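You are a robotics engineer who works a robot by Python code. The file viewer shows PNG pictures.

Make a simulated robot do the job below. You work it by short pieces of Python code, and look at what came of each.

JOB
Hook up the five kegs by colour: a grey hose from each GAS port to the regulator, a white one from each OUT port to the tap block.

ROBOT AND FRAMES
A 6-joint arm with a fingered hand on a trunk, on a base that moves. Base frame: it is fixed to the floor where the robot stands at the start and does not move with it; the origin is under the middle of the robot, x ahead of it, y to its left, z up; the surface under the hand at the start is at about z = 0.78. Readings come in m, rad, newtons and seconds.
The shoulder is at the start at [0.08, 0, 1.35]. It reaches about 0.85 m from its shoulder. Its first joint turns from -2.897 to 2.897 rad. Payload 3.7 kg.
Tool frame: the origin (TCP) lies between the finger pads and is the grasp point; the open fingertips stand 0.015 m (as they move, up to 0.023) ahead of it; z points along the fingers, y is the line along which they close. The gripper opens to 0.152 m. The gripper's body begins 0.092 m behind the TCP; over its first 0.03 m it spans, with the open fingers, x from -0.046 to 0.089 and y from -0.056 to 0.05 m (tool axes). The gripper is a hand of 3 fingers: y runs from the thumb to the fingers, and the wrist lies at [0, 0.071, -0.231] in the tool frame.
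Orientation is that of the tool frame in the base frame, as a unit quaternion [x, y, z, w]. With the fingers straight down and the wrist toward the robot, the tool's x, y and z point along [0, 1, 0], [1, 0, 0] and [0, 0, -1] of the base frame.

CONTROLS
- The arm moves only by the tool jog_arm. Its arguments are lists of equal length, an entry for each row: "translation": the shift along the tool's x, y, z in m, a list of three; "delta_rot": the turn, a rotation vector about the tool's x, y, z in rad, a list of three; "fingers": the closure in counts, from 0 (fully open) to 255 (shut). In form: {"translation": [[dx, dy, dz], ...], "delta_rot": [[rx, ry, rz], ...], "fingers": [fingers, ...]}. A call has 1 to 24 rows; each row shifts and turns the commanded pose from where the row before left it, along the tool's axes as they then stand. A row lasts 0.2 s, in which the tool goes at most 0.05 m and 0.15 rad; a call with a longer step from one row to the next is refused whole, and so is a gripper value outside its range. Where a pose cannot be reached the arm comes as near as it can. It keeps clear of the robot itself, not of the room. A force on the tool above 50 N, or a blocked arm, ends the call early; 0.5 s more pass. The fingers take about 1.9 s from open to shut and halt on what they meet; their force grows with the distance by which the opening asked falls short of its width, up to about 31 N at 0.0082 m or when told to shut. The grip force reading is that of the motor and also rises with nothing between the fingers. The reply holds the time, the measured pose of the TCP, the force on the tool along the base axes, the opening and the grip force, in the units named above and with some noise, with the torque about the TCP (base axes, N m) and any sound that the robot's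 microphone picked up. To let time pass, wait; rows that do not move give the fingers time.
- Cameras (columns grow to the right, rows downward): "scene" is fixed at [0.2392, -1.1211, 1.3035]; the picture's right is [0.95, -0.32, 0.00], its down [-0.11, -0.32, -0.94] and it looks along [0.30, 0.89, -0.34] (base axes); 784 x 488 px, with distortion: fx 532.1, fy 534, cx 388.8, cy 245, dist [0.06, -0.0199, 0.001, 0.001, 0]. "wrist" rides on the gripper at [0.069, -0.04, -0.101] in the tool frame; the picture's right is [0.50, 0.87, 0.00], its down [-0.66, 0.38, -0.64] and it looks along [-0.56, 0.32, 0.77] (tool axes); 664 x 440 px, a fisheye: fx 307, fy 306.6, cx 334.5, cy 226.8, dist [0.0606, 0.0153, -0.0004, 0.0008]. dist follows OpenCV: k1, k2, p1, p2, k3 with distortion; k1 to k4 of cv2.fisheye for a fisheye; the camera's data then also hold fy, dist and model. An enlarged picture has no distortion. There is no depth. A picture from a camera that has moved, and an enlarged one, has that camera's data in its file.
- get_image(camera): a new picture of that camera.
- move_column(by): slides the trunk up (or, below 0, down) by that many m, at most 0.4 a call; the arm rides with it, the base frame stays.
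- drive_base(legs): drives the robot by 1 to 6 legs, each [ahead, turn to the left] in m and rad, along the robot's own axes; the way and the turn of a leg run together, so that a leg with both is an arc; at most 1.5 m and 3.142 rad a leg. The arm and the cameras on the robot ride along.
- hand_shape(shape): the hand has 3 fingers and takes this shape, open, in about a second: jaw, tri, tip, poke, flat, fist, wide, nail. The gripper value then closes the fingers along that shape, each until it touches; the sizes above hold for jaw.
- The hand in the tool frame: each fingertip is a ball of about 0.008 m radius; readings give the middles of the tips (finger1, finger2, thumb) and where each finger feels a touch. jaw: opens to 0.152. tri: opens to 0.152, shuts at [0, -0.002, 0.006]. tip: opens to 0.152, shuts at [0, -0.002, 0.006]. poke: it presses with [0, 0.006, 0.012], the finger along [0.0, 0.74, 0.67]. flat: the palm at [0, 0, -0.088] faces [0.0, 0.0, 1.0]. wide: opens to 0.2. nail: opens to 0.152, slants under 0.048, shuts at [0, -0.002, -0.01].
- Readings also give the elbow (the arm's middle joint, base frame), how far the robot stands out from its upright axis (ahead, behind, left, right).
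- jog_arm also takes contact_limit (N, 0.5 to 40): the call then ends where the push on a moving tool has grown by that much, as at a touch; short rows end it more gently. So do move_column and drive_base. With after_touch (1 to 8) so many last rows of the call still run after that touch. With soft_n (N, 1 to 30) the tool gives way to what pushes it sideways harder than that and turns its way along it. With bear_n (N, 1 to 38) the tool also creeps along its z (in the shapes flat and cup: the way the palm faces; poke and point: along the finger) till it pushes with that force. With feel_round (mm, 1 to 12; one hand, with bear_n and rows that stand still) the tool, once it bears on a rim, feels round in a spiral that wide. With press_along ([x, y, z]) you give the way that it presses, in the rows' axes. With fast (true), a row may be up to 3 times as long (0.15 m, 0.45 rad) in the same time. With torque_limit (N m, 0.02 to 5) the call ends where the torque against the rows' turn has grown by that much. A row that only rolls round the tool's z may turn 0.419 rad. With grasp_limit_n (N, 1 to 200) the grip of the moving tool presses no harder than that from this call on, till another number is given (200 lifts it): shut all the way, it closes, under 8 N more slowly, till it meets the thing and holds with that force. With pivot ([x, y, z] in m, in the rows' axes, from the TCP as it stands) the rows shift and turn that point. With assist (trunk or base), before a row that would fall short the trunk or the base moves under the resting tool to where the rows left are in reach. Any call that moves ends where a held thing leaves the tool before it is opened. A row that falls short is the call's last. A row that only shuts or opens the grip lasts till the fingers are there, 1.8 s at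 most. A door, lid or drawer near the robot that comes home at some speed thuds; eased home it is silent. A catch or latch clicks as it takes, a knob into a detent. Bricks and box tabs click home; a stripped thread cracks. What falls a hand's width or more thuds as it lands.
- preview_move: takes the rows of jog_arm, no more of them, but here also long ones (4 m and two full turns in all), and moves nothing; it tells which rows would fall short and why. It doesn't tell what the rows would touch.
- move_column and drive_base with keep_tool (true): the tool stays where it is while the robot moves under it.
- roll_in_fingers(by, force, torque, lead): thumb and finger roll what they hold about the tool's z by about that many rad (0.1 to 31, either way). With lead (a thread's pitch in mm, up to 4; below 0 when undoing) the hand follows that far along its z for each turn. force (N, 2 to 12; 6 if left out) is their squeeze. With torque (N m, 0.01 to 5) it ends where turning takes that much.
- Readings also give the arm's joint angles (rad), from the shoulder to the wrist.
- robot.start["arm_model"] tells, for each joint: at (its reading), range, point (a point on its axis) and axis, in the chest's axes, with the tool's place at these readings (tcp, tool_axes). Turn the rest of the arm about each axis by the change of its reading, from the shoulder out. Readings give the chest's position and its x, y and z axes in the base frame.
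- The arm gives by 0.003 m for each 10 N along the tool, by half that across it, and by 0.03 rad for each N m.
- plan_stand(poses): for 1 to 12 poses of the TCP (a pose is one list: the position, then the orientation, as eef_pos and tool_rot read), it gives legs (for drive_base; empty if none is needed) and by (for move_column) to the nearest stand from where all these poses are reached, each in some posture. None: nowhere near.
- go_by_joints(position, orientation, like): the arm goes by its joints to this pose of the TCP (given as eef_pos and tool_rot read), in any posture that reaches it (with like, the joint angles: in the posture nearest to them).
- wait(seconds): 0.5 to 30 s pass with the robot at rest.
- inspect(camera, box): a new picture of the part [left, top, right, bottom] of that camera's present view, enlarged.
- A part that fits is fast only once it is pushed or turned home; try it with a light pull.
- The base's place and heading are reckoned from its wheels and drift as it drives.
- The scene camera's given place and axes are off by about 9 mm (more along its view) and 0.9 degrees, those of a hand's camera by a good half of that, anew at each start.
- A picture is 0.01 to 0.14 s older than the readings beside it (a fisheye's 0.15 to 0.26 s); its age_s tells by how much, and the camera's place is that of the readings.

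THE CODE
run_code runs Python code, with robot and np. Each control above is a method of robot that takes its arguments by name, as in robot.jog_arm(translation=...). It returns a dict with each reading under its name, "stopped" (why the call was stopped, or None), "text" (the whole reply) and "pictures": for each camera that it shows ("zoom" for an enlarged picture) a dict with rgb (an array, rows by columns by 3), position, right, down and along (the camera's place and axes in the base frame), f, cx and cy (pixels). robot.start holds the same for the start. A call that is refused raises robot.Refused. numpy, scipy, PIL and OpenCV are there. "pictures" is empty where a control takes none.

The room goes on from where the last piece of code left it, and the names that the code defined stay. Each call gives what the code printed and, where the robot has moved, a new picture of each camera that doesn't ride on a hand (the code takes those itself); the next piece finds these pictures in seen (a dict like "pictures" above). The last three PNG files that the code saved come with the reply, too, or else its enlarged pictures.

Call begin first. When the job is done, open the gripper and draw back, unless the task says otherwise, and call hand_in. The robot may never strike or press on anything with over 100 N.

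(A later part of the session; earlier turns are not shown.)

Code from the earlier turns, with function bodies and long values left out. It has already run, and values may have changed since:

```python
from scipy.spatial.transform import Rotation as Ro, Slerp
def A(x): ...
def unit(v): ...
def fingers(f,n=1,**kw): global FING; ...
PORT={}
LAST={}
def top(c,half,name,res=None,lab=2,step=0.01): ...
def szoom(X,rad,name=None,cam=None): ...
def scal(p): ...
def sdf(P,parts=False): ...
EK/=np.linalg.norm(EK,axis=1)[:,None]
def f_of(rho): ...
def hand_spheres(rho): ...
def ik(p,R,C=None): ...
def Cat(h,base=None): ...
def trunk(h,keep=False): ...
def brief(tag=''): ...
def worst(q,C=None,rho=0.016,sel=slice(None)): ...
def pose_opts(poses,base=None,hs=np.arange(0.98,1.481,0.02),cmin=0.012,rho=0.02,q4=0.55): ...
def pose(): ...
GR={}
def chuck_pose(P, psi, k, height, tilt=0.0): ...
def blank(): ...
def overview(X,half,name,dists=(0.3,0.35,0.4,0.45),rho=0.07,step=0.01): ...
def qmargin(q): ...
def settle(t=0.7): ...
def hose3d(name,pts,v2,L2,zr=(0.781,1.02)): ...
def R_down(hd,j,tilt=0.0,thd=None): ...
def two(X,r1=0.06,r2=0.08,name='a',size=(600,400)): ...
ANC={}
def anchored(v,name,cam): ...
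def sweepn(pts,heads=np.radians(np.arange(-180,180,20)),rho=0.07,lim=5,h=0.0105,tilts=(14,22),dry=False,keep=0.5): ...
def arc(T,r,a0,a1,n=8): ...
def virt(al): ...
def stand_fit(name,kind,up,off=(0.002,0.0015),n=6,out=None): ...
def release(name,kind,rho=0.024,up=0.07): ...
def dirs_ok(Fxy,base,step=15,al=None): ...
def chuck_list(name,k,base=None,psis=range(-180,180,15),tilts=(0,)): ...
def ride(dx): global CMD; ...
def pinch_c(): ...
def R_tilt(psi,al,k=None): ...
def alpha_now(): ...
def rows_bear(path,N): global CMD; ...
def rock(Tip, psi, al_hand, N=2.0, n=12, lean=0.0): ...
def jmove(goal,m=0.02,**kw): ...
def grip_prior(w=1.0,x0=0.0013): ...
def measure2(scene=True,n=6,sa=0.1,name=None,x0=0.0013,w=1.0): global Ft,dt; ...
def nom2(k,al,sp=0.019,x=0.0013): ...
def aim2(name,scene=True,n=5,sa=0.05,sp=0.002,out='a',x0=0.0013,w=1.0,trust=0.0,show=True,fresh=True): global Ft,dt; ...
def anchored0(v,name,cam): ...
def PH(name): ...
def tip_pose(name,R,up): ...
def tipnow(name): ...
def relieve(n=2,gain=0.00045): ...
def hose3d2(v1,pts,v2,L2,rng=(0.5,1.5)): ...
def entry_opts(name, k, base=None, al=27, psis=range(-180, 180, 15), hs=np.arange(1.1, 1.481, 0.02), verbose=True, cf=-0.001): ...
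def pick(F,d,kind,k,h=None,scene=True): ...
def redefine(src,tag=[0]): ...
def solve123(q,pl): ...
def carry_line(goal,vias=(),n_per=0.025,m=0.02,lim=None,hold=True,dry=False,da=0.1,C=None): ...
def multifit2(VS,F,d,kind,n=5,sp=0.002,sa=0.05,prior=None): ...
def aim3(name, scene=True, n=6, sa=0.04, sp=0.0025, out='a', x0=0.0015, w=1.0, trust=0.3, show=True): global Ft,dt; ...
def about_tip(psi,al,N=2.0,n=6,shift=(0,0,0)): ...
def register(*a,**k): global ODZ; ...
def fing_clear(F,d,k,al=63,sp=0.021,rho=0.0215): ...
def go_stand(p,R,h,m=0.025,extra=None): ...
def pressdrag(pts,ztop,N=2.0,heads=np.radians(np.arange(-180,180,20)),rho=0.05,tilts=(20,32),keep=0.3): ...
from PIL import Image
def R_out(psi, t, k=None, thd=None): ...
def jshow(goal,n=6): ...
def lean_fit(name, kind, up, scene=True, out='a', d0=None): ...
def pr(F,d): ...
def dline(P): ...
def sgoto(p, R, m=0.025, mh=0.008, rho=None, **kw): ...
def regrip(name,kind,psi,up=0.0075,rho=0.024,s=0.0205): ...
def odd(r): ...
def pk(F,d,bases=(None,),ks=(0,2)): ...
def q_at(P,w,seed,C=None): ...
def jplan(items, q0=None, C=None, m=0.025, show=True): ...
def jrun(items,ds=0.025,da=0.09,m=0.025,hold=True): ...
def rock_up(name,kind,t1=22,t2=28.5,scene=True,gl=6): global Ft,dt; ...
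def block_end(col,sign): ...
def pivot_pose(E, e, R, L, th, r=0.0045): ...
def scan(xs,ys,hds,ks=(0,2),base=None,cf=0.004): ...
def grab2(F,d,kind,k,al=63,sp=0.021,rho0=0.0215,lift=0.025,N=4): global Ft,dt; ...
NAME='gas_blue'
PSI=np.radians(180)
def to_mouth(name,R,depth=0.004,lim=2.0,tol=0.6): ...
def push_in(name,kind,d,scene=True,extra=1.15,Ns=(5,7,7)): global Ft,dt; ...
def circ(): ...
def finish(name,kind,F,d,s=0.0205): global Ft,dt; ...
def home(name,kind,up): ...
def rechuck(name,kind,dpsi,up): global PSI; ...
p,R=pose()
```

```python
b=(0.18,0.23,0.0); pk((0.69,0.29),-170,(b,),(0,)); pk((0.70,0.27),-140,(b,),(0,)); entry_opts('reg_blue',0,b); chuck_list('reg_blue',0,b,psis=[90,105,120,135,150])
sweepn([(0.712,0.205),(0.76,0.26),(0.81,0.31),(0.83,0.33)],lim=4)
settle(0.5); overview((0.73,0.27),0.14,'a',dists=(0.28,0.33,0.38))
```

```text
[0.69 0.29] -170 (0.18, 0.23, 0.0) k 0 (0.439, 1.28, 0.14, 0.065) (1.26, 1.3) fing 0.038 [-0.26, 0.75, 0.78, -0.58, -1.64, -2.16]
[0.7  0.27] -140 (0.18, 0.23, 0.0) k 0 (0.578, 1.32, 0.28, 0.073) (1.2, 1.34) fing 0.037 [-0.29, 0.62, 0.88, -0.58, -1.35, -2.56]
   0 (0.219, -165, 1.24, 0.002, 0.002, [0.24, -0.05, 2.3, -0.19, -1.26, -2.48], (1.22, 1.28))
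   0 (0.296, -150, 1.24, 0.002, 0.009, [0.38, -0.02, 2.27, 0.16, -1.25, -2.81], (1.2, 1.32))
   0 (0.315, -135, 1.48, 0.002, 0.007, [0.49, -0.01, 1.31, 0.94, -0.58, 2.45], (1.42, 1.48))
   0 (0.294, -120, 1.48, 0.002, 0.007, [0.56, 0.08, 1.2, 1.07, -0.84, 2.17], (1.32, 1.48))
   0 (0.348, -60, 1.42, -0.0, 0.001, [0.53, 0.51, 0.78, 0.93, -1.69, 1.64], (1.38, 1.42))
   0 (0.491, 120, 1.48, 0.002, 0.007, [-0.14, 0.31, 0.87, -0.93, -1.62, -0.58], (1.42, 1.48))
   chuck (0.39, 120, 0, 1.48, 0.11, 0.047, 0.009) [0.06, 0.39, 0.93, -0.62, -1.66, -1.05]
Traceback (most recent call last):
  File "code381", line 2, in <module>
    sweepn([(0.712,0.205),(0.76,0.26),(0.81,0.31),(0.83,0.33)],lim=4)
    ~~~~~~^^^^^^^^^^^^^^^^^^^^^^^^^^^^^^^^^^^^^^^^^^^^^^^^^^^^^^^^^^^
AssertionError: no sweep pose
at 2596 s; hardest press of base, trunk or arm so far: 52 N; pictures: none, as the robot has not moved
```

```python
def try_sweep(pts,**kw):
    for rho,tl,cf in [(0.07,(14,22),0.008),(0.055,(14,22,30),0.008),(0.05,(14,22,30),0.005)]:
        try: sweepn(pts,rho=rho,tilts=tl,cf=cf,dry=True,heads=np.radians(np.arange(-180,180,15)),**kw)
        except AssertionError as e: print(rho,e); continue
        return sweepn(pts,rho=rho,tilts=tl,cf=cf,heads=np.radians(np.arange(-180,180,15)),**kw)
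    raise AssertionError('no sweep at all')
try_sweep([(0.722,0.200),(0.76,0.25),(0.805,0.305)],lim=4)
settle(0.5); overview((0.73,0.27),0.14,'a',dists=(0.28,0.33,0.38))
```

```text
sweep 0.51 1.38 0 -165 22
sweep 0.51 1.38 0 -165 22
in F [1.1, -0.5, 0.6] open 0.1217 grip 0.1 rho [70.2 70.1 69.8] tz [5.3 5.7 5.4] h [11.7 50.8 51. ] touch []
swept F [0.6, -0.6, -0.7] open 0.1217 grip 0.1 rho [70.2 70.1 69.8] tz [5.3 5.7 5.4] h [10.8 49.8 50.3] touch []
at 2615 s; hardest press of base, trunk or arm so far: 52 N; pictures: scene, a.png
```

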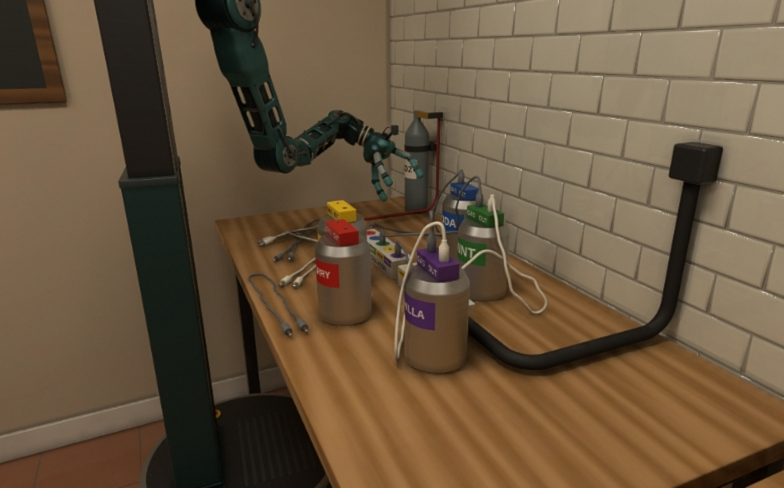

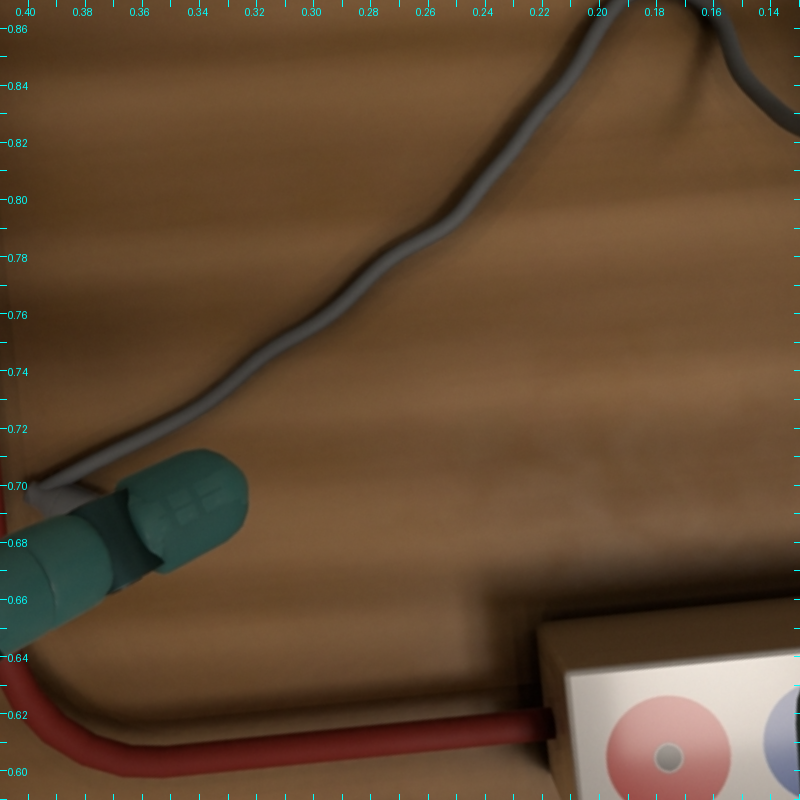

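```python
overview((0.82,0.13),0.12,'a',dists=(0.33,0.38,0.43))
z=szoom(A([0.81,0.13,0.88]),0.11); SC=scal(z); Image.fromarray(z['rgb']).save('b.png')
```

```text
at 2617 s; hardest press of base, trunk or arm so far: 52 N; pictures: scene, a.png, b.png
```

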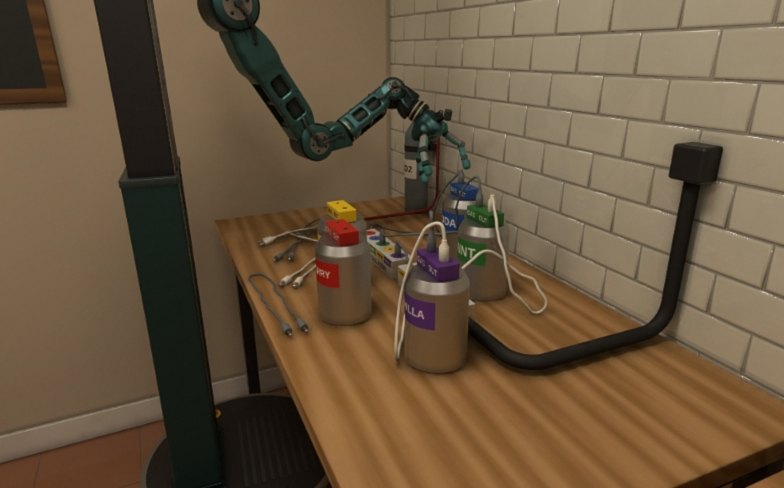

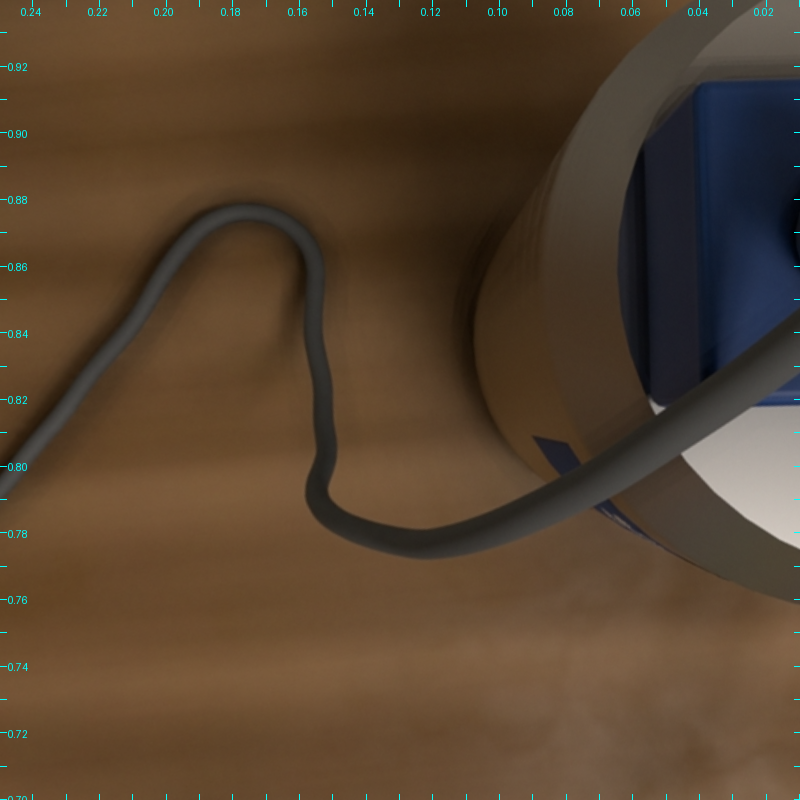

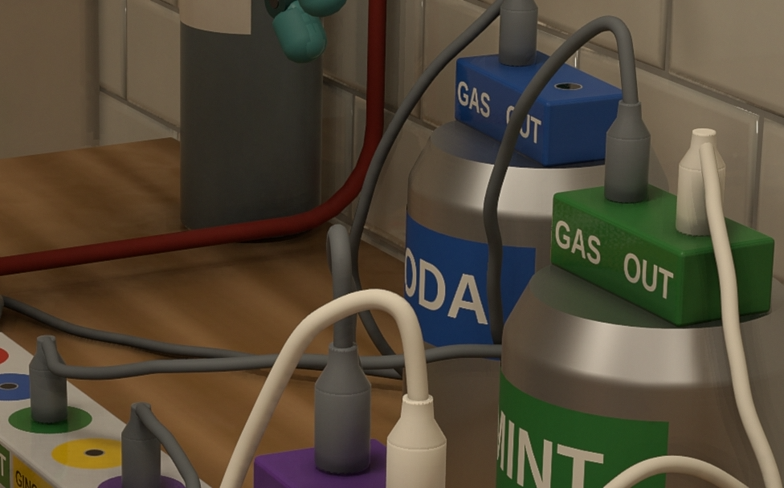

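```python
HP=hose3d('a',[(560,495),(430,543),(350,530),(316,495),(325,450),(320,380),(313,320)],SC,[(480,25),(420,90),(375,170),(358,230),(353,280),(362,315),(385,352),(403,378),(440,400)])
def hose_opts(Pg,tan,moves=(),base=None,rho=0.024,below=0.004,cf=0.005,tls=(0,15,30,45),n=10):
    out=[]; H=hand_spheres(rho); tan=unit(tan)
    for tl in tls:
      for thd in (range(-180,180,30) if tl else (0,)):
        z=R_down(0,0,tl,np.radians(thd))[:,2]
        if abs(z@tan)>0.62: continue
        u0=unit(np.cross(z,tan))
        for j in range(3):
          for sg in (1,-1):
            u=u0*sg; R=np.stack([u,np.cross(z,u),z],1)@np.stack([EK[j],np.cross([0,0,1],EK[j]),[0,0,1]],1).T; p=A(Pg)-R@(A([0,0,-0.010-below])+0.003*EK[j])
            ps=[(p,R),(p-0.05*z,R)]+[(p+A(m)-Pg,R) for m in moves]; c=min((sdf(a+H[:,:3]@R.T)-H[:,3]).min() for a,_ in ps)
            if c<cf: continue
            o=pose_opts(ps[:2],base,np.arange(1.1,1.481,0.04),cmin=0.02)
            if o and all(pose_opts([x],base,np.arange(1.1,1.481,0.04),cmin=0.02) for x in ps[2:]): out.append((max(o)[0]+min(c,0.02)*5-abs(z@tan)*0.2,max(o)[1],p,R,j,tl,thd,round(c,3),round(abs(z@tan),2)))
    out.sort(key=lambda o:-o[0])
    for o in out[:n]: print('  ',round(o[0],2),o[1],o[4:],ik(o[2],o[3],Cat(o[1],base)).round(2))
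    return out
blank()
```

```text
(560, 495) [0.8051 0.1076 0.95  ] 0.0
(430, 543) [0.7917 0.1247 0.901 ] 0.1
(350, 530) [0.7926 0.1407 0.887 ] 7.0
(316, 495) [0.7985 0.1488 0.872 ] 0.0
(325, 450) [0.8104 0.1435 0.922 ] 0.1
(320, 380) [0.8253 0.1524 0.808 ] 0.3
(313, 320) [0.8302 0.1432 0.952 ] 0.0
at 2617 s; hardest press of base, trunk or arm so far: 52 N; pictures: a.png
```

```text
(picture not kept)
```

```python
HP=hose3d('a',[(322,470),(325,450),(323,415),(320,380)],SC,[(353,280),(362,315),(385,352),(403,378),(440,400)],zr=(0.79,0.875))
Pg=HP[2]; tan=unit(HP[3]-HP[1]); print(Pg,tan)
OP=hose_opts(Pg,tan,moves=[(0.77,0.24,1.10),(0.735,0.03,0.88)])
blank()
```

```text
(322, 470) [0.8022 0.1494 0.843 ] 0.4
(325, 450) [0.8068 0.1492 0.835 ] 0.4
(323, 415) [0.8156 0.1506 0.822 ] 0.5
(320, 380) [0.8253 0.1524 0.808 ] 0.3
[0.8156 0.1506 0.822 ] [ 0.5633  0.097  -0.8205]
at 2617 s; hardest press of base, trunk or arm so far: 52 N; pictures: a.png
```

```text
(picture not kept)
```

```python
Pg=A([0.835,0.154,0.797]); tan=unit(A([0.82,0.1,-0.55]))
OP=hose_opts(Pg,tan,below=0.001,cf=0.002,tls=(0,10,20,30))
blank()
```

```text
at 2617 s; hardest press of base, trunk or arm so far: 52 N; pictures: a.png
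```

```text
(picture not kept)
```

```python
H=hand_spheres(0.02)
for Pg,tan in [(A([0.835,0.154,0.797]),unit(A([0.82,0.1,-0.55]))),(A([0.8156,0.1506,0.822]),unit(A([0.56,0.1,-0.82])))]:
  for tl,thd in [(0,0),(15,-90),(30,-90),(45,-90),(60,-90),(20,-135),(35,-135),(20,180)]:
    z=R_down(0,0,tl,np.radians(thd))[:,2]; u0=unit(np.cross(z,tan)); row=[]
    for j in range(3):
      for sg in (1,-1):
        u=u0*sg; R=np.stack([u,np.cross(z,u),z],1)@np.stack([EK[j],np.cross([0,0,1],EK[j]),[0,0,1]],1).T; p=Pg-R@(A([0,0,-0.011])+0.003*EK[j])
        D=sdf(p+H[:,:3]@R.T)-H[:,3]; o=pose_opts([(p,R)],None,np.arange(1.1,1.481,0.04),cmin=0.012)
        row.append('%d%+d:%d(%d)%s'%(j,sg,D.min()*1000,D.argmin(),'/%.2f'%max(o)[0] if o else ''))
    print(Pg[2],tl,thd,'dot %.2f'%abs(z@tan),' '.join(row))
blank()
```

```text
0.797 0 0 dot 0.55 0+1:-21(4) 0-1:7(24) 1+1:-21(11) 1-1:-60(25) 2+1:-21(18) 2-1:-22(28)
0.797 15 -90 dot 0.51 0+1:-7(4)/0.41 0-1:2(2) 1+1:-7(11) 1-1:-27(25) 2+1:-7(18)/0.40 2-1:2(16)
0.797 30 -90 dot 0.43 0+1:-6(16)/0.39 0-1:-5(2) 1+1:-6(2) 1-1:-5(9) 2+1:-6(9)/0.48 2-1:-5(16)/0.29
0.797 45 -90 dot 0.32 0+1:-15(16) 0-1:-12(2) 1+1:-15(2) 1-1:-12(9)/0.51 2+1:-15(9)/0.52 2-1:-12(16)
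0.797 60 -90 dot 0.19 0+1:-26(18) 0-1:-20(4) 1+1:-26(4) 1-1:-20(11)/0.25 2+1:-26(11) 2-1:-22(25)
0.797 20 -135 dot 0.30 0+1:-8(4) 0-1:4(0) 1+1:-8(11) 1-1:-20(25) 2+1:-8(18) 2-1:4(14)
0.797 35 -135 dot 0.08 0+1:-12(16) 0-1:-23(28) 1+1:-30(28) 1-1:0(9) 2+1:-12(9) 2-1:-6(28)
0.797 20 180 dot 0.24 0+1:-19(4) 0-1:-10(28) 1+1:-19(11) 1-1:-38(25) 2+1:-19(18) 2-1:0(2)
0.822 0 0 dot 0.82 0+1:-22(4) 0-1:6(24) 1+1:-22(11) 1-1:-51(25) 2+1:-22(18) 2-1:-10(28)
0.822 15 -90 dot 0.77 0+1:-7(4)/0.44 0-1:10(18) 1+1:-7(11) 1-1:-20(25) 2+1:-7(18) 2-1:10(11)/0.17
0.822 30 -90 dot 0.66 0+1:13(2)/0.50 0-1:9(18) 1+1:13(9) 1-1:9(4)/0.26 2+1:13(16)/0.41 2-1:9(11)
0.822 45 -90 dot 0.51 0+1:5(16)/0.51 0-1:14(16) 1+1:5(2) 1-1:14(2)/0.51 2+1:5(9)/0.54 2-1:14(9)
0.822 60 -90 dot 0.32 0+1:-6(18)/0.50 0-1:15(2) 1+1:-6(4) 1-1:15(9)/0.54 2+1:-6(11)/0.54 2-1:-5(25)
0.822 20 -135 dot 0.61 0+1:-11(4)/0.40 0-1:11(18) 1+1:-11(11) 1-1:-25(25) 2+1:-11(18) 2-1:11(11)
0.822 35 -135 dot 0.40 0+1:-1(4) 0-1:0(28) 1+1:-11(28) 1-1:3(25) 2+1:-1(18) 2-1:7(28)
0.822 20 180 dot 0.58 0+1:-24(4) 0-1:1(23) 1+1:-24(11) 1-1:-46(25) 2+1:-24(18) 2-1:-7(28)
at 2617 s; hardest press of base, trunk or arm so far: 52 N; pictures: a.png
```

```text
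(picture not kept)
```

```python
Pg=A([0.8156,0.1506,0.822]); tan=unit(A([0.56,0.1,-0.82]))
def hpose(Pg,tan,tl,thd,j,sg,below=0.001):
    z=R_down(0,0,tl,np.radians(thd))[:,2]; u=unit(np.cross(z,tan))*sg; R=np.stack([u,np.cross(z,u),z],1)@np.stack([EK[j],np.cross([0,0,1],EK[j]),[0,0,1]],1).T
    return A(Pg)-R@(A([0,0,-0.010-below])+0.003*EK[j]),R
H=hand_spheres(0.012)
for tl,j,sg in [(45,1,-1),(38,0,1),(38,2,1)]:
    g=hpose(Pg,tan,tl,-90,j,sg); ends=[(g[0]+A(m)-Pg,g[1]) for m in [(0.77,0.12,0.86),(0.735,0.06,0.865),(0.73,0.02,0.86)]]
    o=pose_opts([g,(g[0]-0.05*g[1][:,2],g[1])]+ends,None,cmin=0.02); print(tl,j,sg,max(o) if o else None,[round(float((sdf(a+H[:,:3]@R.T)-H[:,3]).min()),3) for a,R in [g]+ends])
blank()
```

```text
45 1 -1 None [0.019, 0.022, -0.006, -0.012]
38 0 1 None [0.015, 0.001, -0.0, -0.022]
38 2 1 None [0.015, 0.001, -0.0, 0.013]
at 2617 s; hardest press of base, trunk or arm so far: 52 N; pictures: a.png
```

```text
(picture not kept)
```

```python
H=hand_spheres(0.022); res=[]
for tl,j,sg in [(45,1,-1),(35,0,1),(38,2,1)]:
    g=hpose(Pg,tan,tl,-90,j,sg); o0=pose_opts([g,(g[0]-0.05*g[1][:,2],g[1])],None,cmin=0.02); loc=g[1].T@(Pg-g[0])
    if not o0: continue
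    for Pe in [(0.73,0.025,0.865),(0.725,0.025,0.885)]:
      for rx in (0,15,30,45):
        for ry in (-20,0,20):
          for rz in (-40,-20,0,20,40):
            R=Ro.from_euler('xyz',[rx,ry,rz],degrees=True).as_matrix()@g[1]; p=A(Pe)-R@loc; c=(sdf(p+H[:,:3]@R.T)-H[:,3]).min()
            if c<0.005: continue
            o=pose_opts([g,(p,R)],None,np.arange(1.2,1.481,0.04),cmin=0.025)
            if o: res.append((round(max(o)[0]-np.linalg.norm([rx,ry,rz])*0.004+min(c,0.015)*8,3),max(o),tl,j,sg,Pe,rx,ry,rz,round(c,3)))
res.sort(reverse=True)
for r in res[:8]: print(r)
blank()
```

```text
(np.float64(0.592), (0.472, 1.28, 0.35, 0.029), 38, 2, 1, (0.725, 0.025, 0.885), 0, 0, 0, np.float64(0.016))
(np.float64(0.512), (0.472, 1.24, 0.3, 0.029), 38, 2, 1, (0.725, 0.025, 0.885), 0, -20, 0, np.float64(0.022))
(np.float64(0.511), (0.451, 1.28, 0.31, 0.025), 38, 2, 1, (0.73, 0.025, 0.865), 15, 0, 0, np.float64(0.015))
(np.float64(0.508), (0.468, 1.24, 0.3, 0.029), 38, 2, 1, (0.73, 0.025, 0.865), 0, -20, 0, np.float64(0.015))
(np.float64(0.492), (0.472, 1.24, 0.31, 0.029), 38, 2, 1, (0.725, 0.025, 0.885), 15, -20, 0, np.float64(0.019))
(np.float64(0.484), (0.424, 1.28, 0.25, 0.029), 38, 2, 1, (0.725, 0.025, 0.885), 15, 0, 0, np.float64(0.021))
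(np.float64(0.479), (0.472, 1.28, 0.39, 0.029), 38, 2, 1, (0.725, 0.025, 0.885), 0, -20, -20, np.float64(0.017))
(np.float64(0.464), (0.472, 1.28, 0.43, 0.029), 38, 2, 1, (0.73, 0.025, 0.865), 15, -20, -20, np.float64(0.019))
at 2617 s; hardest press of base, trunk or arm so far: 52 N; pictures: a.png
```

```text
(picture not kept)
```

```python
g=hpose(Pg,tan,38,-90,2,1); fingers(f_of(0.021)); go_stand(g[0]-0.06*g[1][:,2],g[1],1.28,m=0.025)
sgoto(*g,m=0.02,mh=0.004,ds=0.005,contact_limit=3); settle(0.5); brief('at hose'); two(Pg,0.05,0.07,name='b')
fingers(255,2,grasp_limit_n=7); settle(0.5); brief('shut'); two(Pg,0.05,0.07,name='a')
```

```text
at hose F [0.13, -0.19, -0.06] open 0.0256 grip 0.1 rho [21.  21.  21.1] tz [ -9.6 -10.5  -9.7] h [42.1 27.  47.9] touch []
shut F [-0.26, 0.22, -0.28] open 0.0016 grip 7.2 rho [ 8.7 11.  10.9] tz [-8.8 -7.9 -9.8] h [39.3 30.8 43.7] touch []
at 2628 s; hardest press of base, trunk or arm so far: 52 N; pictures: scene, b.png, a.png
```

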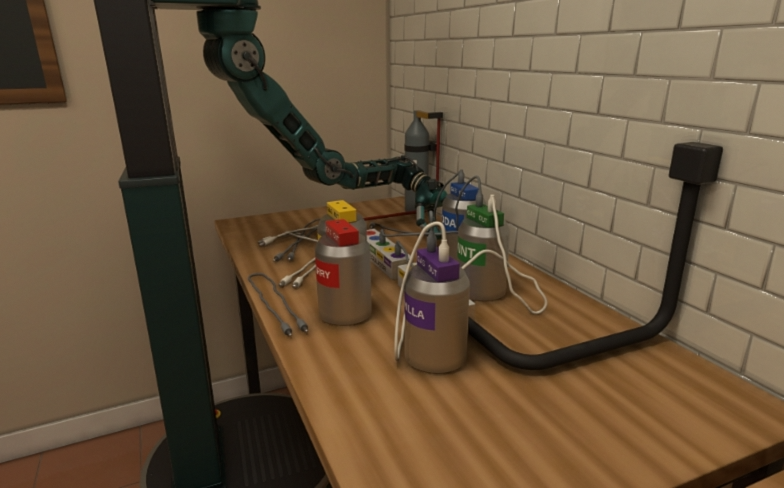

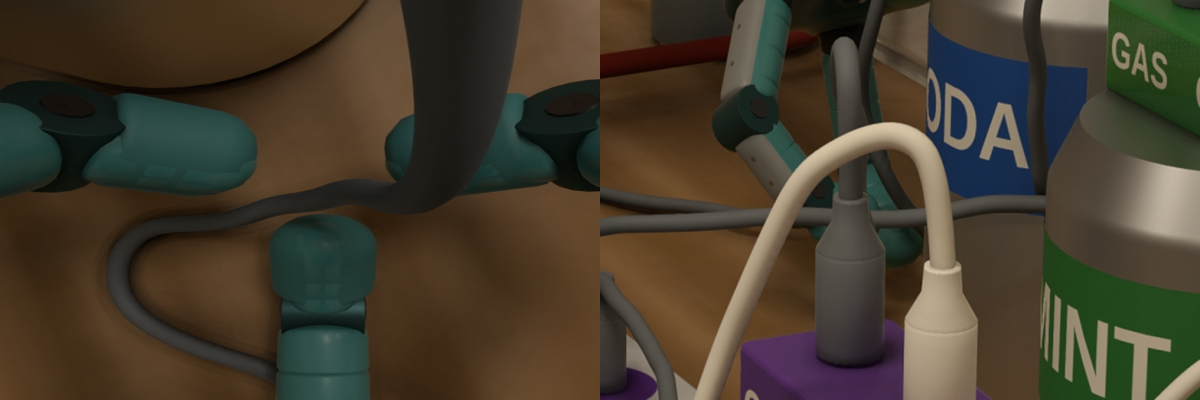

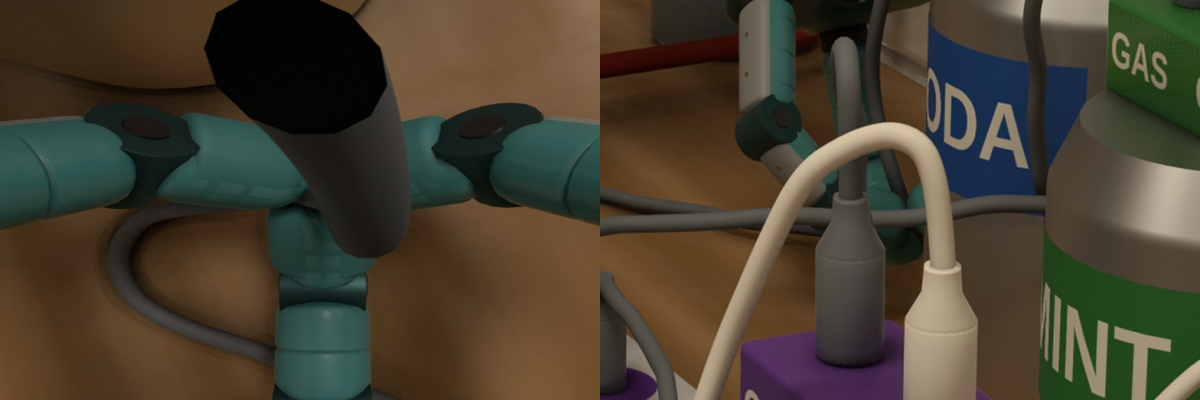

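```python
p,R=pose(); off=p-Pg
for P in [(0.775,0.145,0.855),(0.735,0.10,0.885),(0.725,0.025,0.885)]:
    sgoto(A(P)+off,R,m=0.02,mh=0.003,ds=0.01); settle(0.5); brief()
Image.fromarray(szoom(A([0.74,0.2,0.85]),0.18)['rgb']).save('b.png')
w=robot.get_image(camera='wrist')['pictures']['wrist']; Image.fromarray(w['rgb']).save('a.png')
```

```text
F [-0.1, -0.11, -0.32] open 0.0018 grip 7.3 rho [ 8.6 10.8 10.9] tz [-10.   -7.8  -9.8] h [74.8 64.6 77.2] touch []
 F [0.04, 0.15, -0.25] open 0.0018 grip 7.2 rho [ 8.3 10.8 10.9] tz [-8.7 -7.8 -9.8] h [102.8  94.5 107.1] touch []
 F [0.01, 0.29, -0.23] open 0.0018 grip 6.5 rho [ 8.3 10.8 10.9] tz [-8.7 -7.8 -9.8] h [102.7  94.4 107. ] touch []
at 2635 s; hardest press of base, trunk or arm so far: 52 N; pictures: scene, b.png, a.png
```

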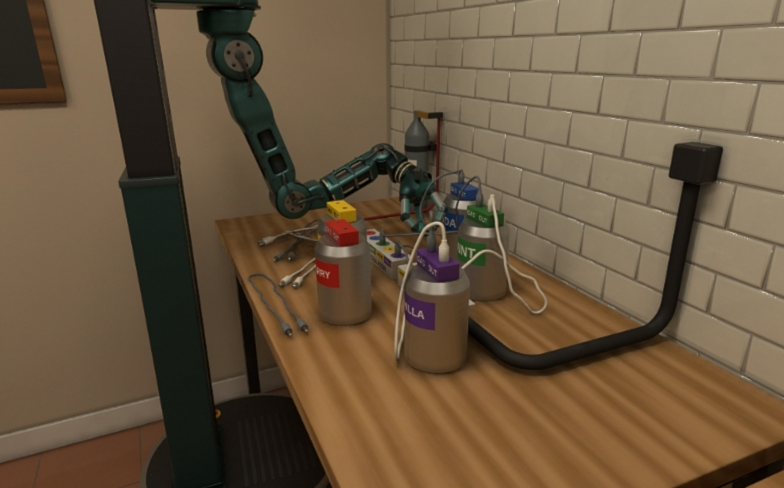

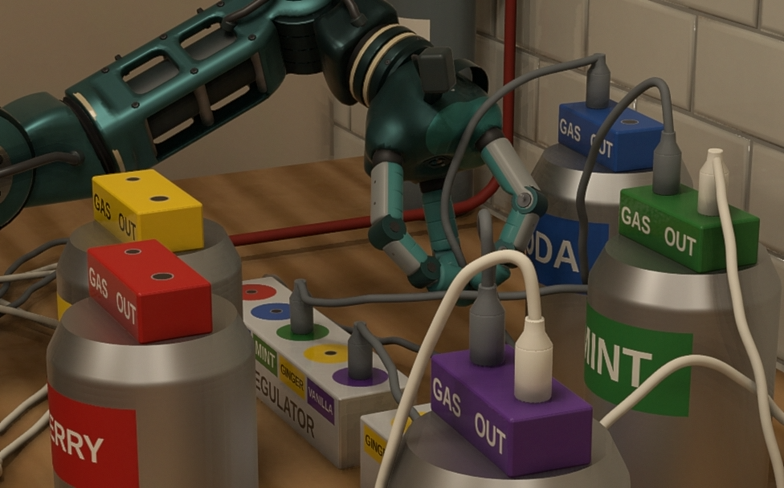

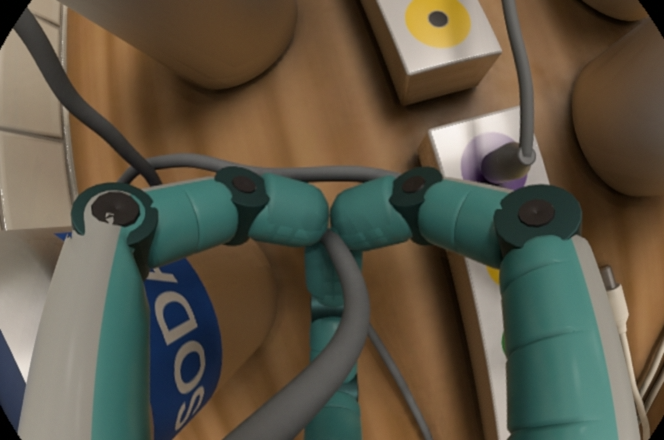

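```python
p,R=pose(); fingers(f_of(0.024),3); settle(1); brief()
sgoto(p-0.05*R[:,2]+[0,0.01,0.0],R,m=0.02,mh=0.003,ds=0.008,contact_limit=2.5); sgoto(pose()[0]+[-0.02,0.04,0.09],R,m=0.02,ds=0.012); settle(0.5); brief()
Image.fromarray(szoom(A([0.74,0.2,0.85]),0.18)['rgb']).save('b.png')
trunk(1.44); overview((0.74,0.20),0.2,'a',dists=(0.36,0.42,0.48),step=0.02)
```

```text
F [0.13, 0.02, -0.42] open 0.0327 grip 0.0 rho [23.7 24.2 24.1] tz [-10.1 -10.5 -10.1] h [106.7  88.4 112.9] touch []
 F [0.25, -0.26, -0.38] open 0.0332 grip 0.0 rho [23.7 24.2 24.9] tz [-10.1 -10.5  -9.7] h [234.5 216.2 240.9] touch []
at 2650 s; hardest press of base, trunk or arm so far: 52 N; pictures: scene, b.png, a.png
```

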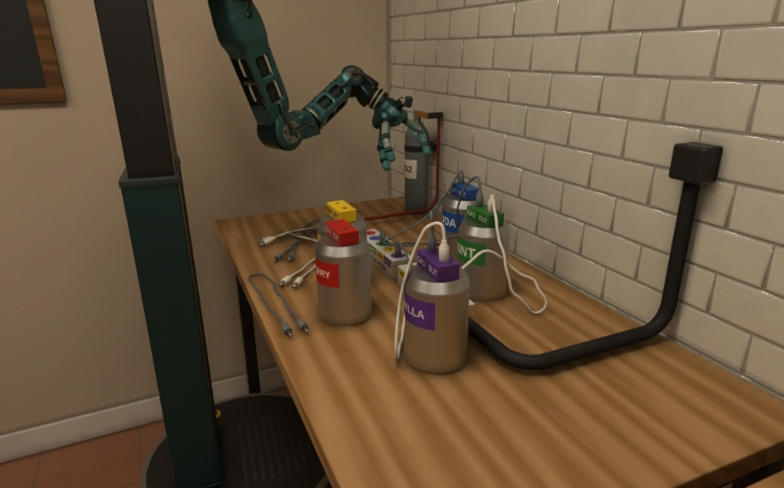

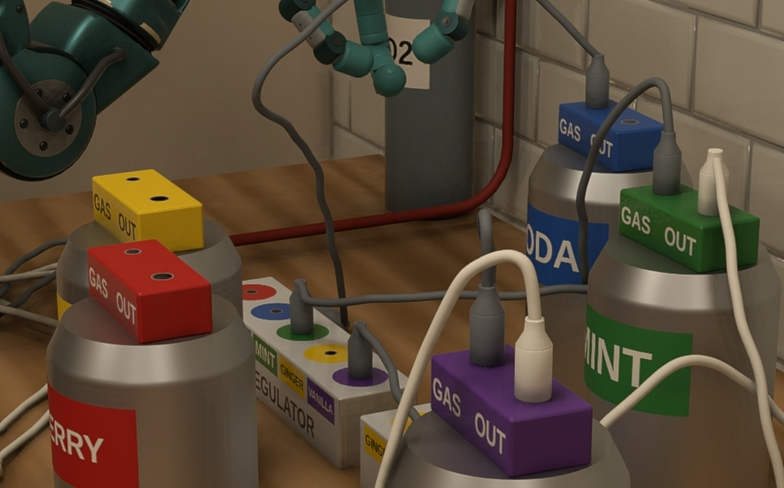

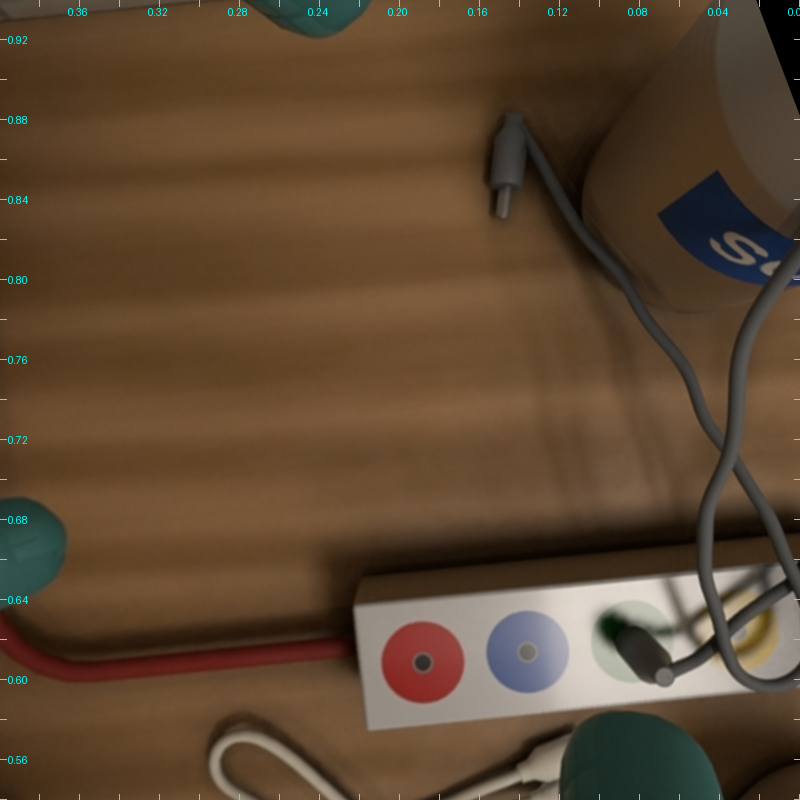

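```python
for pts in ([(0.839,0.131),(0.83,0.19),(0.79,0.255)],[(0.858,0.1295),(0.84,0.19),(0.79,0.255)],[(0.888,0.122),(0.855,0.19),(0.79,0.255)]):
    for rho,tl in [(0.07,(8,14)),(0.05,(8,14,22))]:
        try: o=sweepn(pts,rho=rho,tilts=tl,cf=0.004,dry=True,heads=np.radians(np.arange(-180,180,15))); print(pts[0],rho,[(round(x[0],2),x[1],x[4],x[5],x[6]) for x in o[:3]])
        except AssertionError as e: print(pts[0],rho,e)
top((0.82,0.12,0.788),0.1,'a'); z=szoom(A([0.74,0.07,0.85]),0.13); SC=scal(z); Image.fromarray(z['rgb']).save('b.png')
```

```text
sweep 0.27 1.36 2 -75 8
(0.839, 0.131) 0.07 [(np.float64(0.27), 1.36, 2, -75, 8), (np.float64(0.24), 1.4, 0, -90, 8), (np.float64(0.2), 1.34, 2, -75, 8)]
(0.839, 0.131) 0.05 no sweep pose
(0.858, 0.1295) 0.07 no sweep pose
(0.858, 0.1295) 0.05 no sweep pose
(0.888, 0.122) 0.07 no sweep pose
(0.888, 0.122) 0.05 no sweep pose
at 2650 s; hardest press of base, trunk or arm so far: 52 N; pictures: a.png, b.png
```

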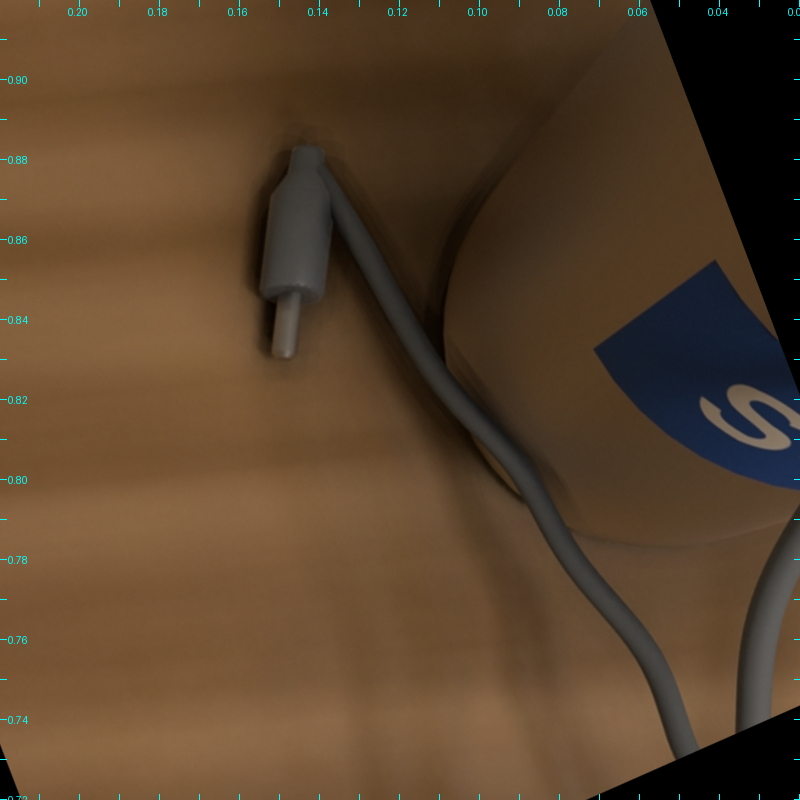

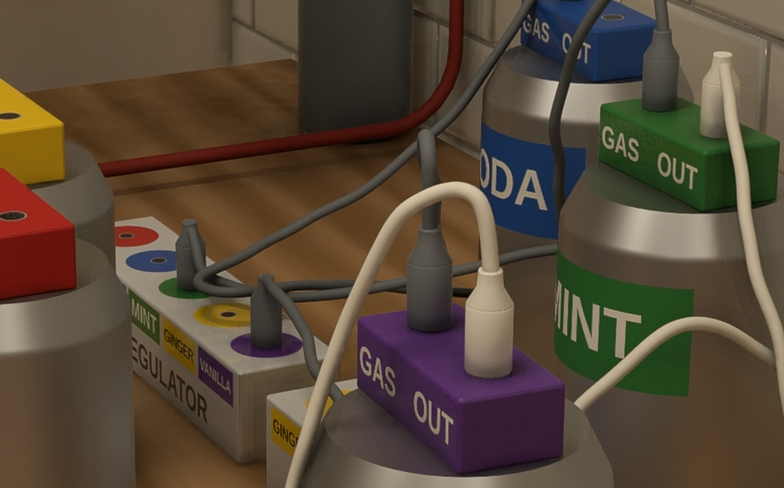

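```python
top((0.68,0.04,0.788),0.12,'a')
```

```text
at 2650 s; hardest press of base, trunk or arm so far: 52 N; pictures: a.png
```

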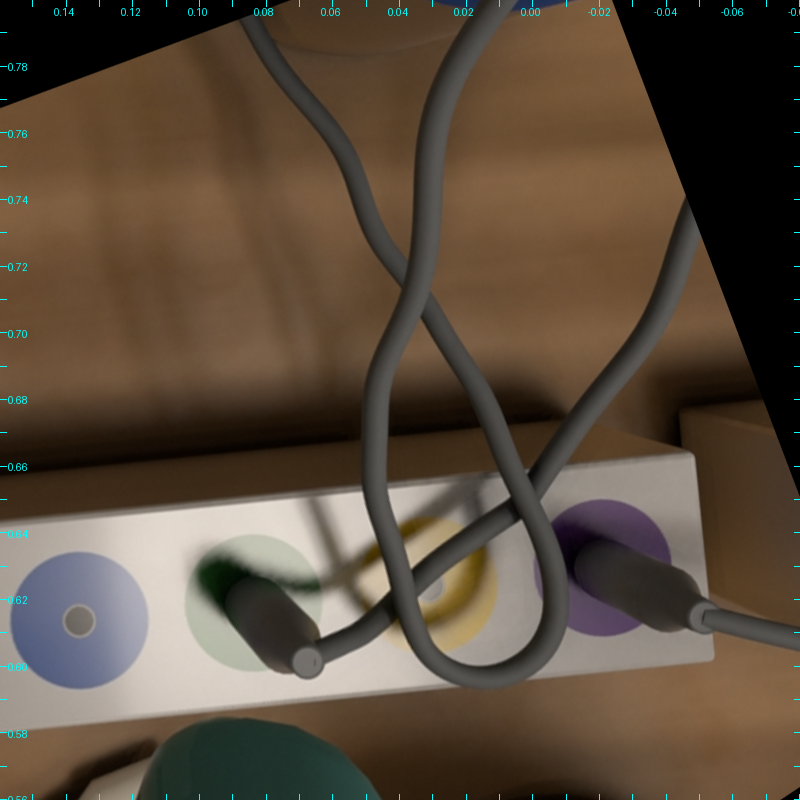

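```python
HP=hose3d('a',[(428,200),(415,290),(378,390),(375,480),(400,580)],SC,[(530,0),(480,80),(440,135),(400,163),(370,185),(305,220),(250,253),(205,272)],zr=(0.84,0.99))
Pg=(HP[1]+HP[2])/2*0.4+HP[2]*0.6; tan=unit(HP[3]-HP[1]); print(Pg,tan)
OP=hose_opts(Pg,tan,below=0.001,rho=0.021,tls=(0,15,30),n=12)
for o in OP[:12]: print(np.round((o[3]@A([0.069,-0.04,0]))*1000))
blank()
```

```text
(428, 200) [0.739  0.0815 0.888 ] 0.7
(415, 290) [0.7192 0.0794 0.878 ] 0.9
(378, 390) [0.6954 0.0825 0.867 ] 0.1
(375, 480) [0.6725 0.0791 0.858 ] 0.1
(400, 580) [0.6467 0.0703 0.852 ] 0.9
[0.7001 0.0819 0.8692] [-0.9193 -0.0049 -0.3936]
   0.63 1.46 (1, 30, -90, np.float64(0.022), np.float64(0.34)) [-0.21  0.15  1.2  -1.15 -1.17 -1.95]
   0.61 1.38 (1, 15, -90, np.float64(0.023), np.float64(0.38)) [-0.05  0.07  1.74 -0.68 -1.25 -2.5 ]
   0.6 1.46 (2, 15, -30, np.float64(0.028), np.float64(0.17)) [ 0.37  0.15  1.41  0.61 -1.56  1.16]
   0.59 1.42 (2, 30, -60, np.float64(0.02), np.float64(0.11)) [ 0.16  0.05  1.69  0.29 -1.46  1.44]
   0.59 1.46 (2, 15, -30, np.float64(0.007), np.float64(0.17)) [-0.07  0.12  1.38 -0.85 -1.44 -1.28]
   0.58 1.46 (2, 15, 90, np.float64(0.012), np.float64(0.38)) [ 0.18  0.23  1.33 -0.42 -1.43 -1.8 ]
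   0.57 1.26 (1, 30, -60, np.float64(0.02), np.float64(0.11)) [-0.18  0.    2.13 -0.91 -1.31 -2.56]
   0.56 1.46 (2, 15, 60, np.float64(0.01), np.float64(0.26)) [ 0.17  0.15  1.44 -0.45 -1.36 -1.7 ]
   0.56 1.46 (2, 0, 0, np.float64(0.013), np.float64(0.39)) [ 0.02  0.25  1.26 -0.7  -1.52 -1.54]
   0.56 1.46 (2, 15, -60, np.float64(0.027), np.float64(0.26)) [ 0.29  0.18  1.4   0.5  -1.55  1.31]
   0.56 1.46 (2, 30, -90, np.float64(0.022), np.float64(0.34)) [ 0.09  0.2   1.36  0.17 -1.44  1.66]
   0.55 1.46 (2, 15, -60, np.float64(0.011), np.float64(0.26)) [-0.11  0.21  1.24 -0.92 -1.56 -1.24]
[-16. -68.  39.]
[ -8. -77.  21.]
[69. 38. 11.]
[72. 33.  4.]
[-69. -38. -11.]
[-64. -46. -12.]
[-13. -72.  32.]
[-64. -43. -19.]
[-69. -40.   0.]
[72. 35.  1.]
[ 76.  22. -13.]
[-72. -35.  -1.]
at 2650 s; hardest press of base, trunk or arm so far: 52 N; pictures: a.png
```

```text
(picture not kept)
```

```python
top((0.78,0.09,0.788),0.12,'a'); V1=LAST['a'][3]
Pg=A([0.765,0.098,0.818]); tan=unit(A([0.9,0.36,-0.25])); H=hand_spheres(0.021)
for tl in (30,45):
  for thd in (-90,-70,-50):
    row=[]
    for j in range(3):
      for sg in (1,-1):
        g=hpose(Pg,tan,tl,thd,j,sg); D=sdf(g[0]+H[:,:3]@g[1].T)-H[:,3]; o=pose_opts([g,(g[0]-0.05*g[1][:,2],g[1])],None,np.arange(1.1,1.481,0.04),cmin=0.02)
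        if o and D.min()>0.002: row.append('%d%+d:%d/%.2f h%.2f cam%s'%(j,sg,D.min()*1000,max(o)[0],max(o)[1],np.round(g[1]@A([0.069,-0.04,0])*100).astype(int)))
    print(tl,thd,row)
```

```text
30 -90 []
30 -70 []
30 -50 []
45 -90 []
45 -70 []
45 -50 ['0+1:2/0.48 h1.22 cam[7 2 3]', '2+1:2/0.48 h1.38 cam[-4 -7  3]', '2-1:4/0.54 h1.46 cam[ 4  7 -3]']
at 2650 s; hardest press of base, trunk or arm so far: 52 N; pictures: a.png
```

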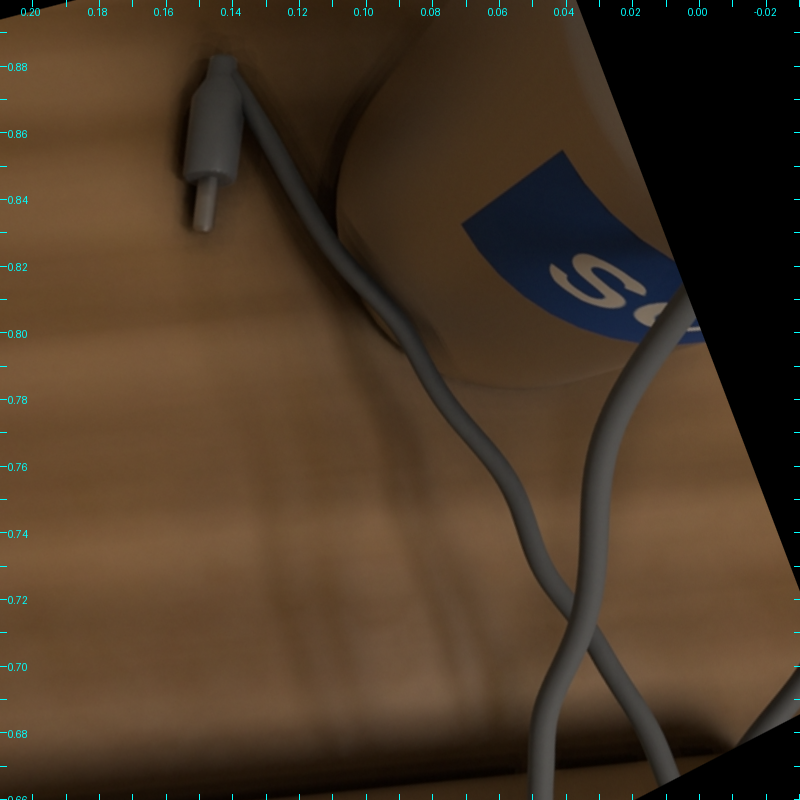

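```python
Pg=A([0.684,0.081,0.8625]); tan=unit(A([-0.92,-0.08,-0.38])); H=hand_spheres(0.021); cand=[]
for tl,thd in [(0,0),(15,-30),(15,60),(20,0),(25,-30)]:
    for j in range(3):
      for sg in (1,-1):
        g=hpose(Pg,tan,tl,thd,j,sg); D=sdf(g[0]+H[:,:3]@g[1].T)-H[:,3]; o=pose_opts([g,(g[0]-0.05*g[1][:,2],g[1])],None,np.arange(1.3,1.481,0.02),cmin=0.025); cam=g[1]@A([0.069,-0.04,0])
        if o and D.min()>0.004 and cam[0]<0.01: cand.append((max(o)[0]+min(D.min(),0.015)*8,max(o)[1],g,tl,thd,j,sg)); print(tl,thd,j,sg,round(D.min(),3),max(o),np.round(cam*100),ik(*g,Cat(max(o)[1])).round(2))
cand.sort(key=lambda c:-c[0]); _,hh,g,tl,thd,j,sg=cand[0]; print(hh,tl,thd,j,sg)
fingers(f_of(0.021)); go_stand(g[0]-0.06*g[1][:,2],g[1],hh,m=0.025)
sgoto(*g,m=0.02,mh=0.003,ds=0.005,contact_limit=3); settle(0.5); brief('at hose'); two(Pg,0.05,0.07,name='b')
fingers(255,2,grasp_limit_n=8); settle(0.5); brief('shut'); two(Pg,0.05,0.07,name='a')
```

```text
0 0 1 1 0.023 (0.429, 1.48, 0.13, 0.057) [ 1. -8.  0.] [ 0.18  0.03  1.45 -0.24 -0.82 -2.76]
15 -30 1 1 0.021 (0.385, 1.3, 0.08, 0.059) [ 0. -8.  1.] [ 0.09 -0.08  2.17 -0.37 -1.2  -2.77]
20 0 0 1 0.015 (0.384, 1.48, 0.09, 0.05) [-7.  3. -2.] [ 0.13  0.15  1.32 -0.4  -1.68 -0.65]
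25 -30 0 1 0.019 (0.337, 1.48, 0.06, 0.047) [-6.  3. -3.] [-0.01  0.15  1.28 -0.54 -1.7  -0.4 ]
1.48 0 0 1 1
at hose F [-0.05, 0.0, 0.59] open 0.0259 grip 0.0 rho [21.9 20.2 22.1] tz [-9.4 -9.4 -9.6] h [80.1 80.3 80.5] touch []
shut F [-0.45, -0.29, -0.22] open 0.0024 grip 7.5 rho [10.  10.6  9.5] tz [ -9.4  -9.5 -10.4] h [80.2 80.3 81.2] touch []
at 2661 s; hardest press of base, trunk or arm so far: 52 N; pictures: scene, b.png, a.png
```

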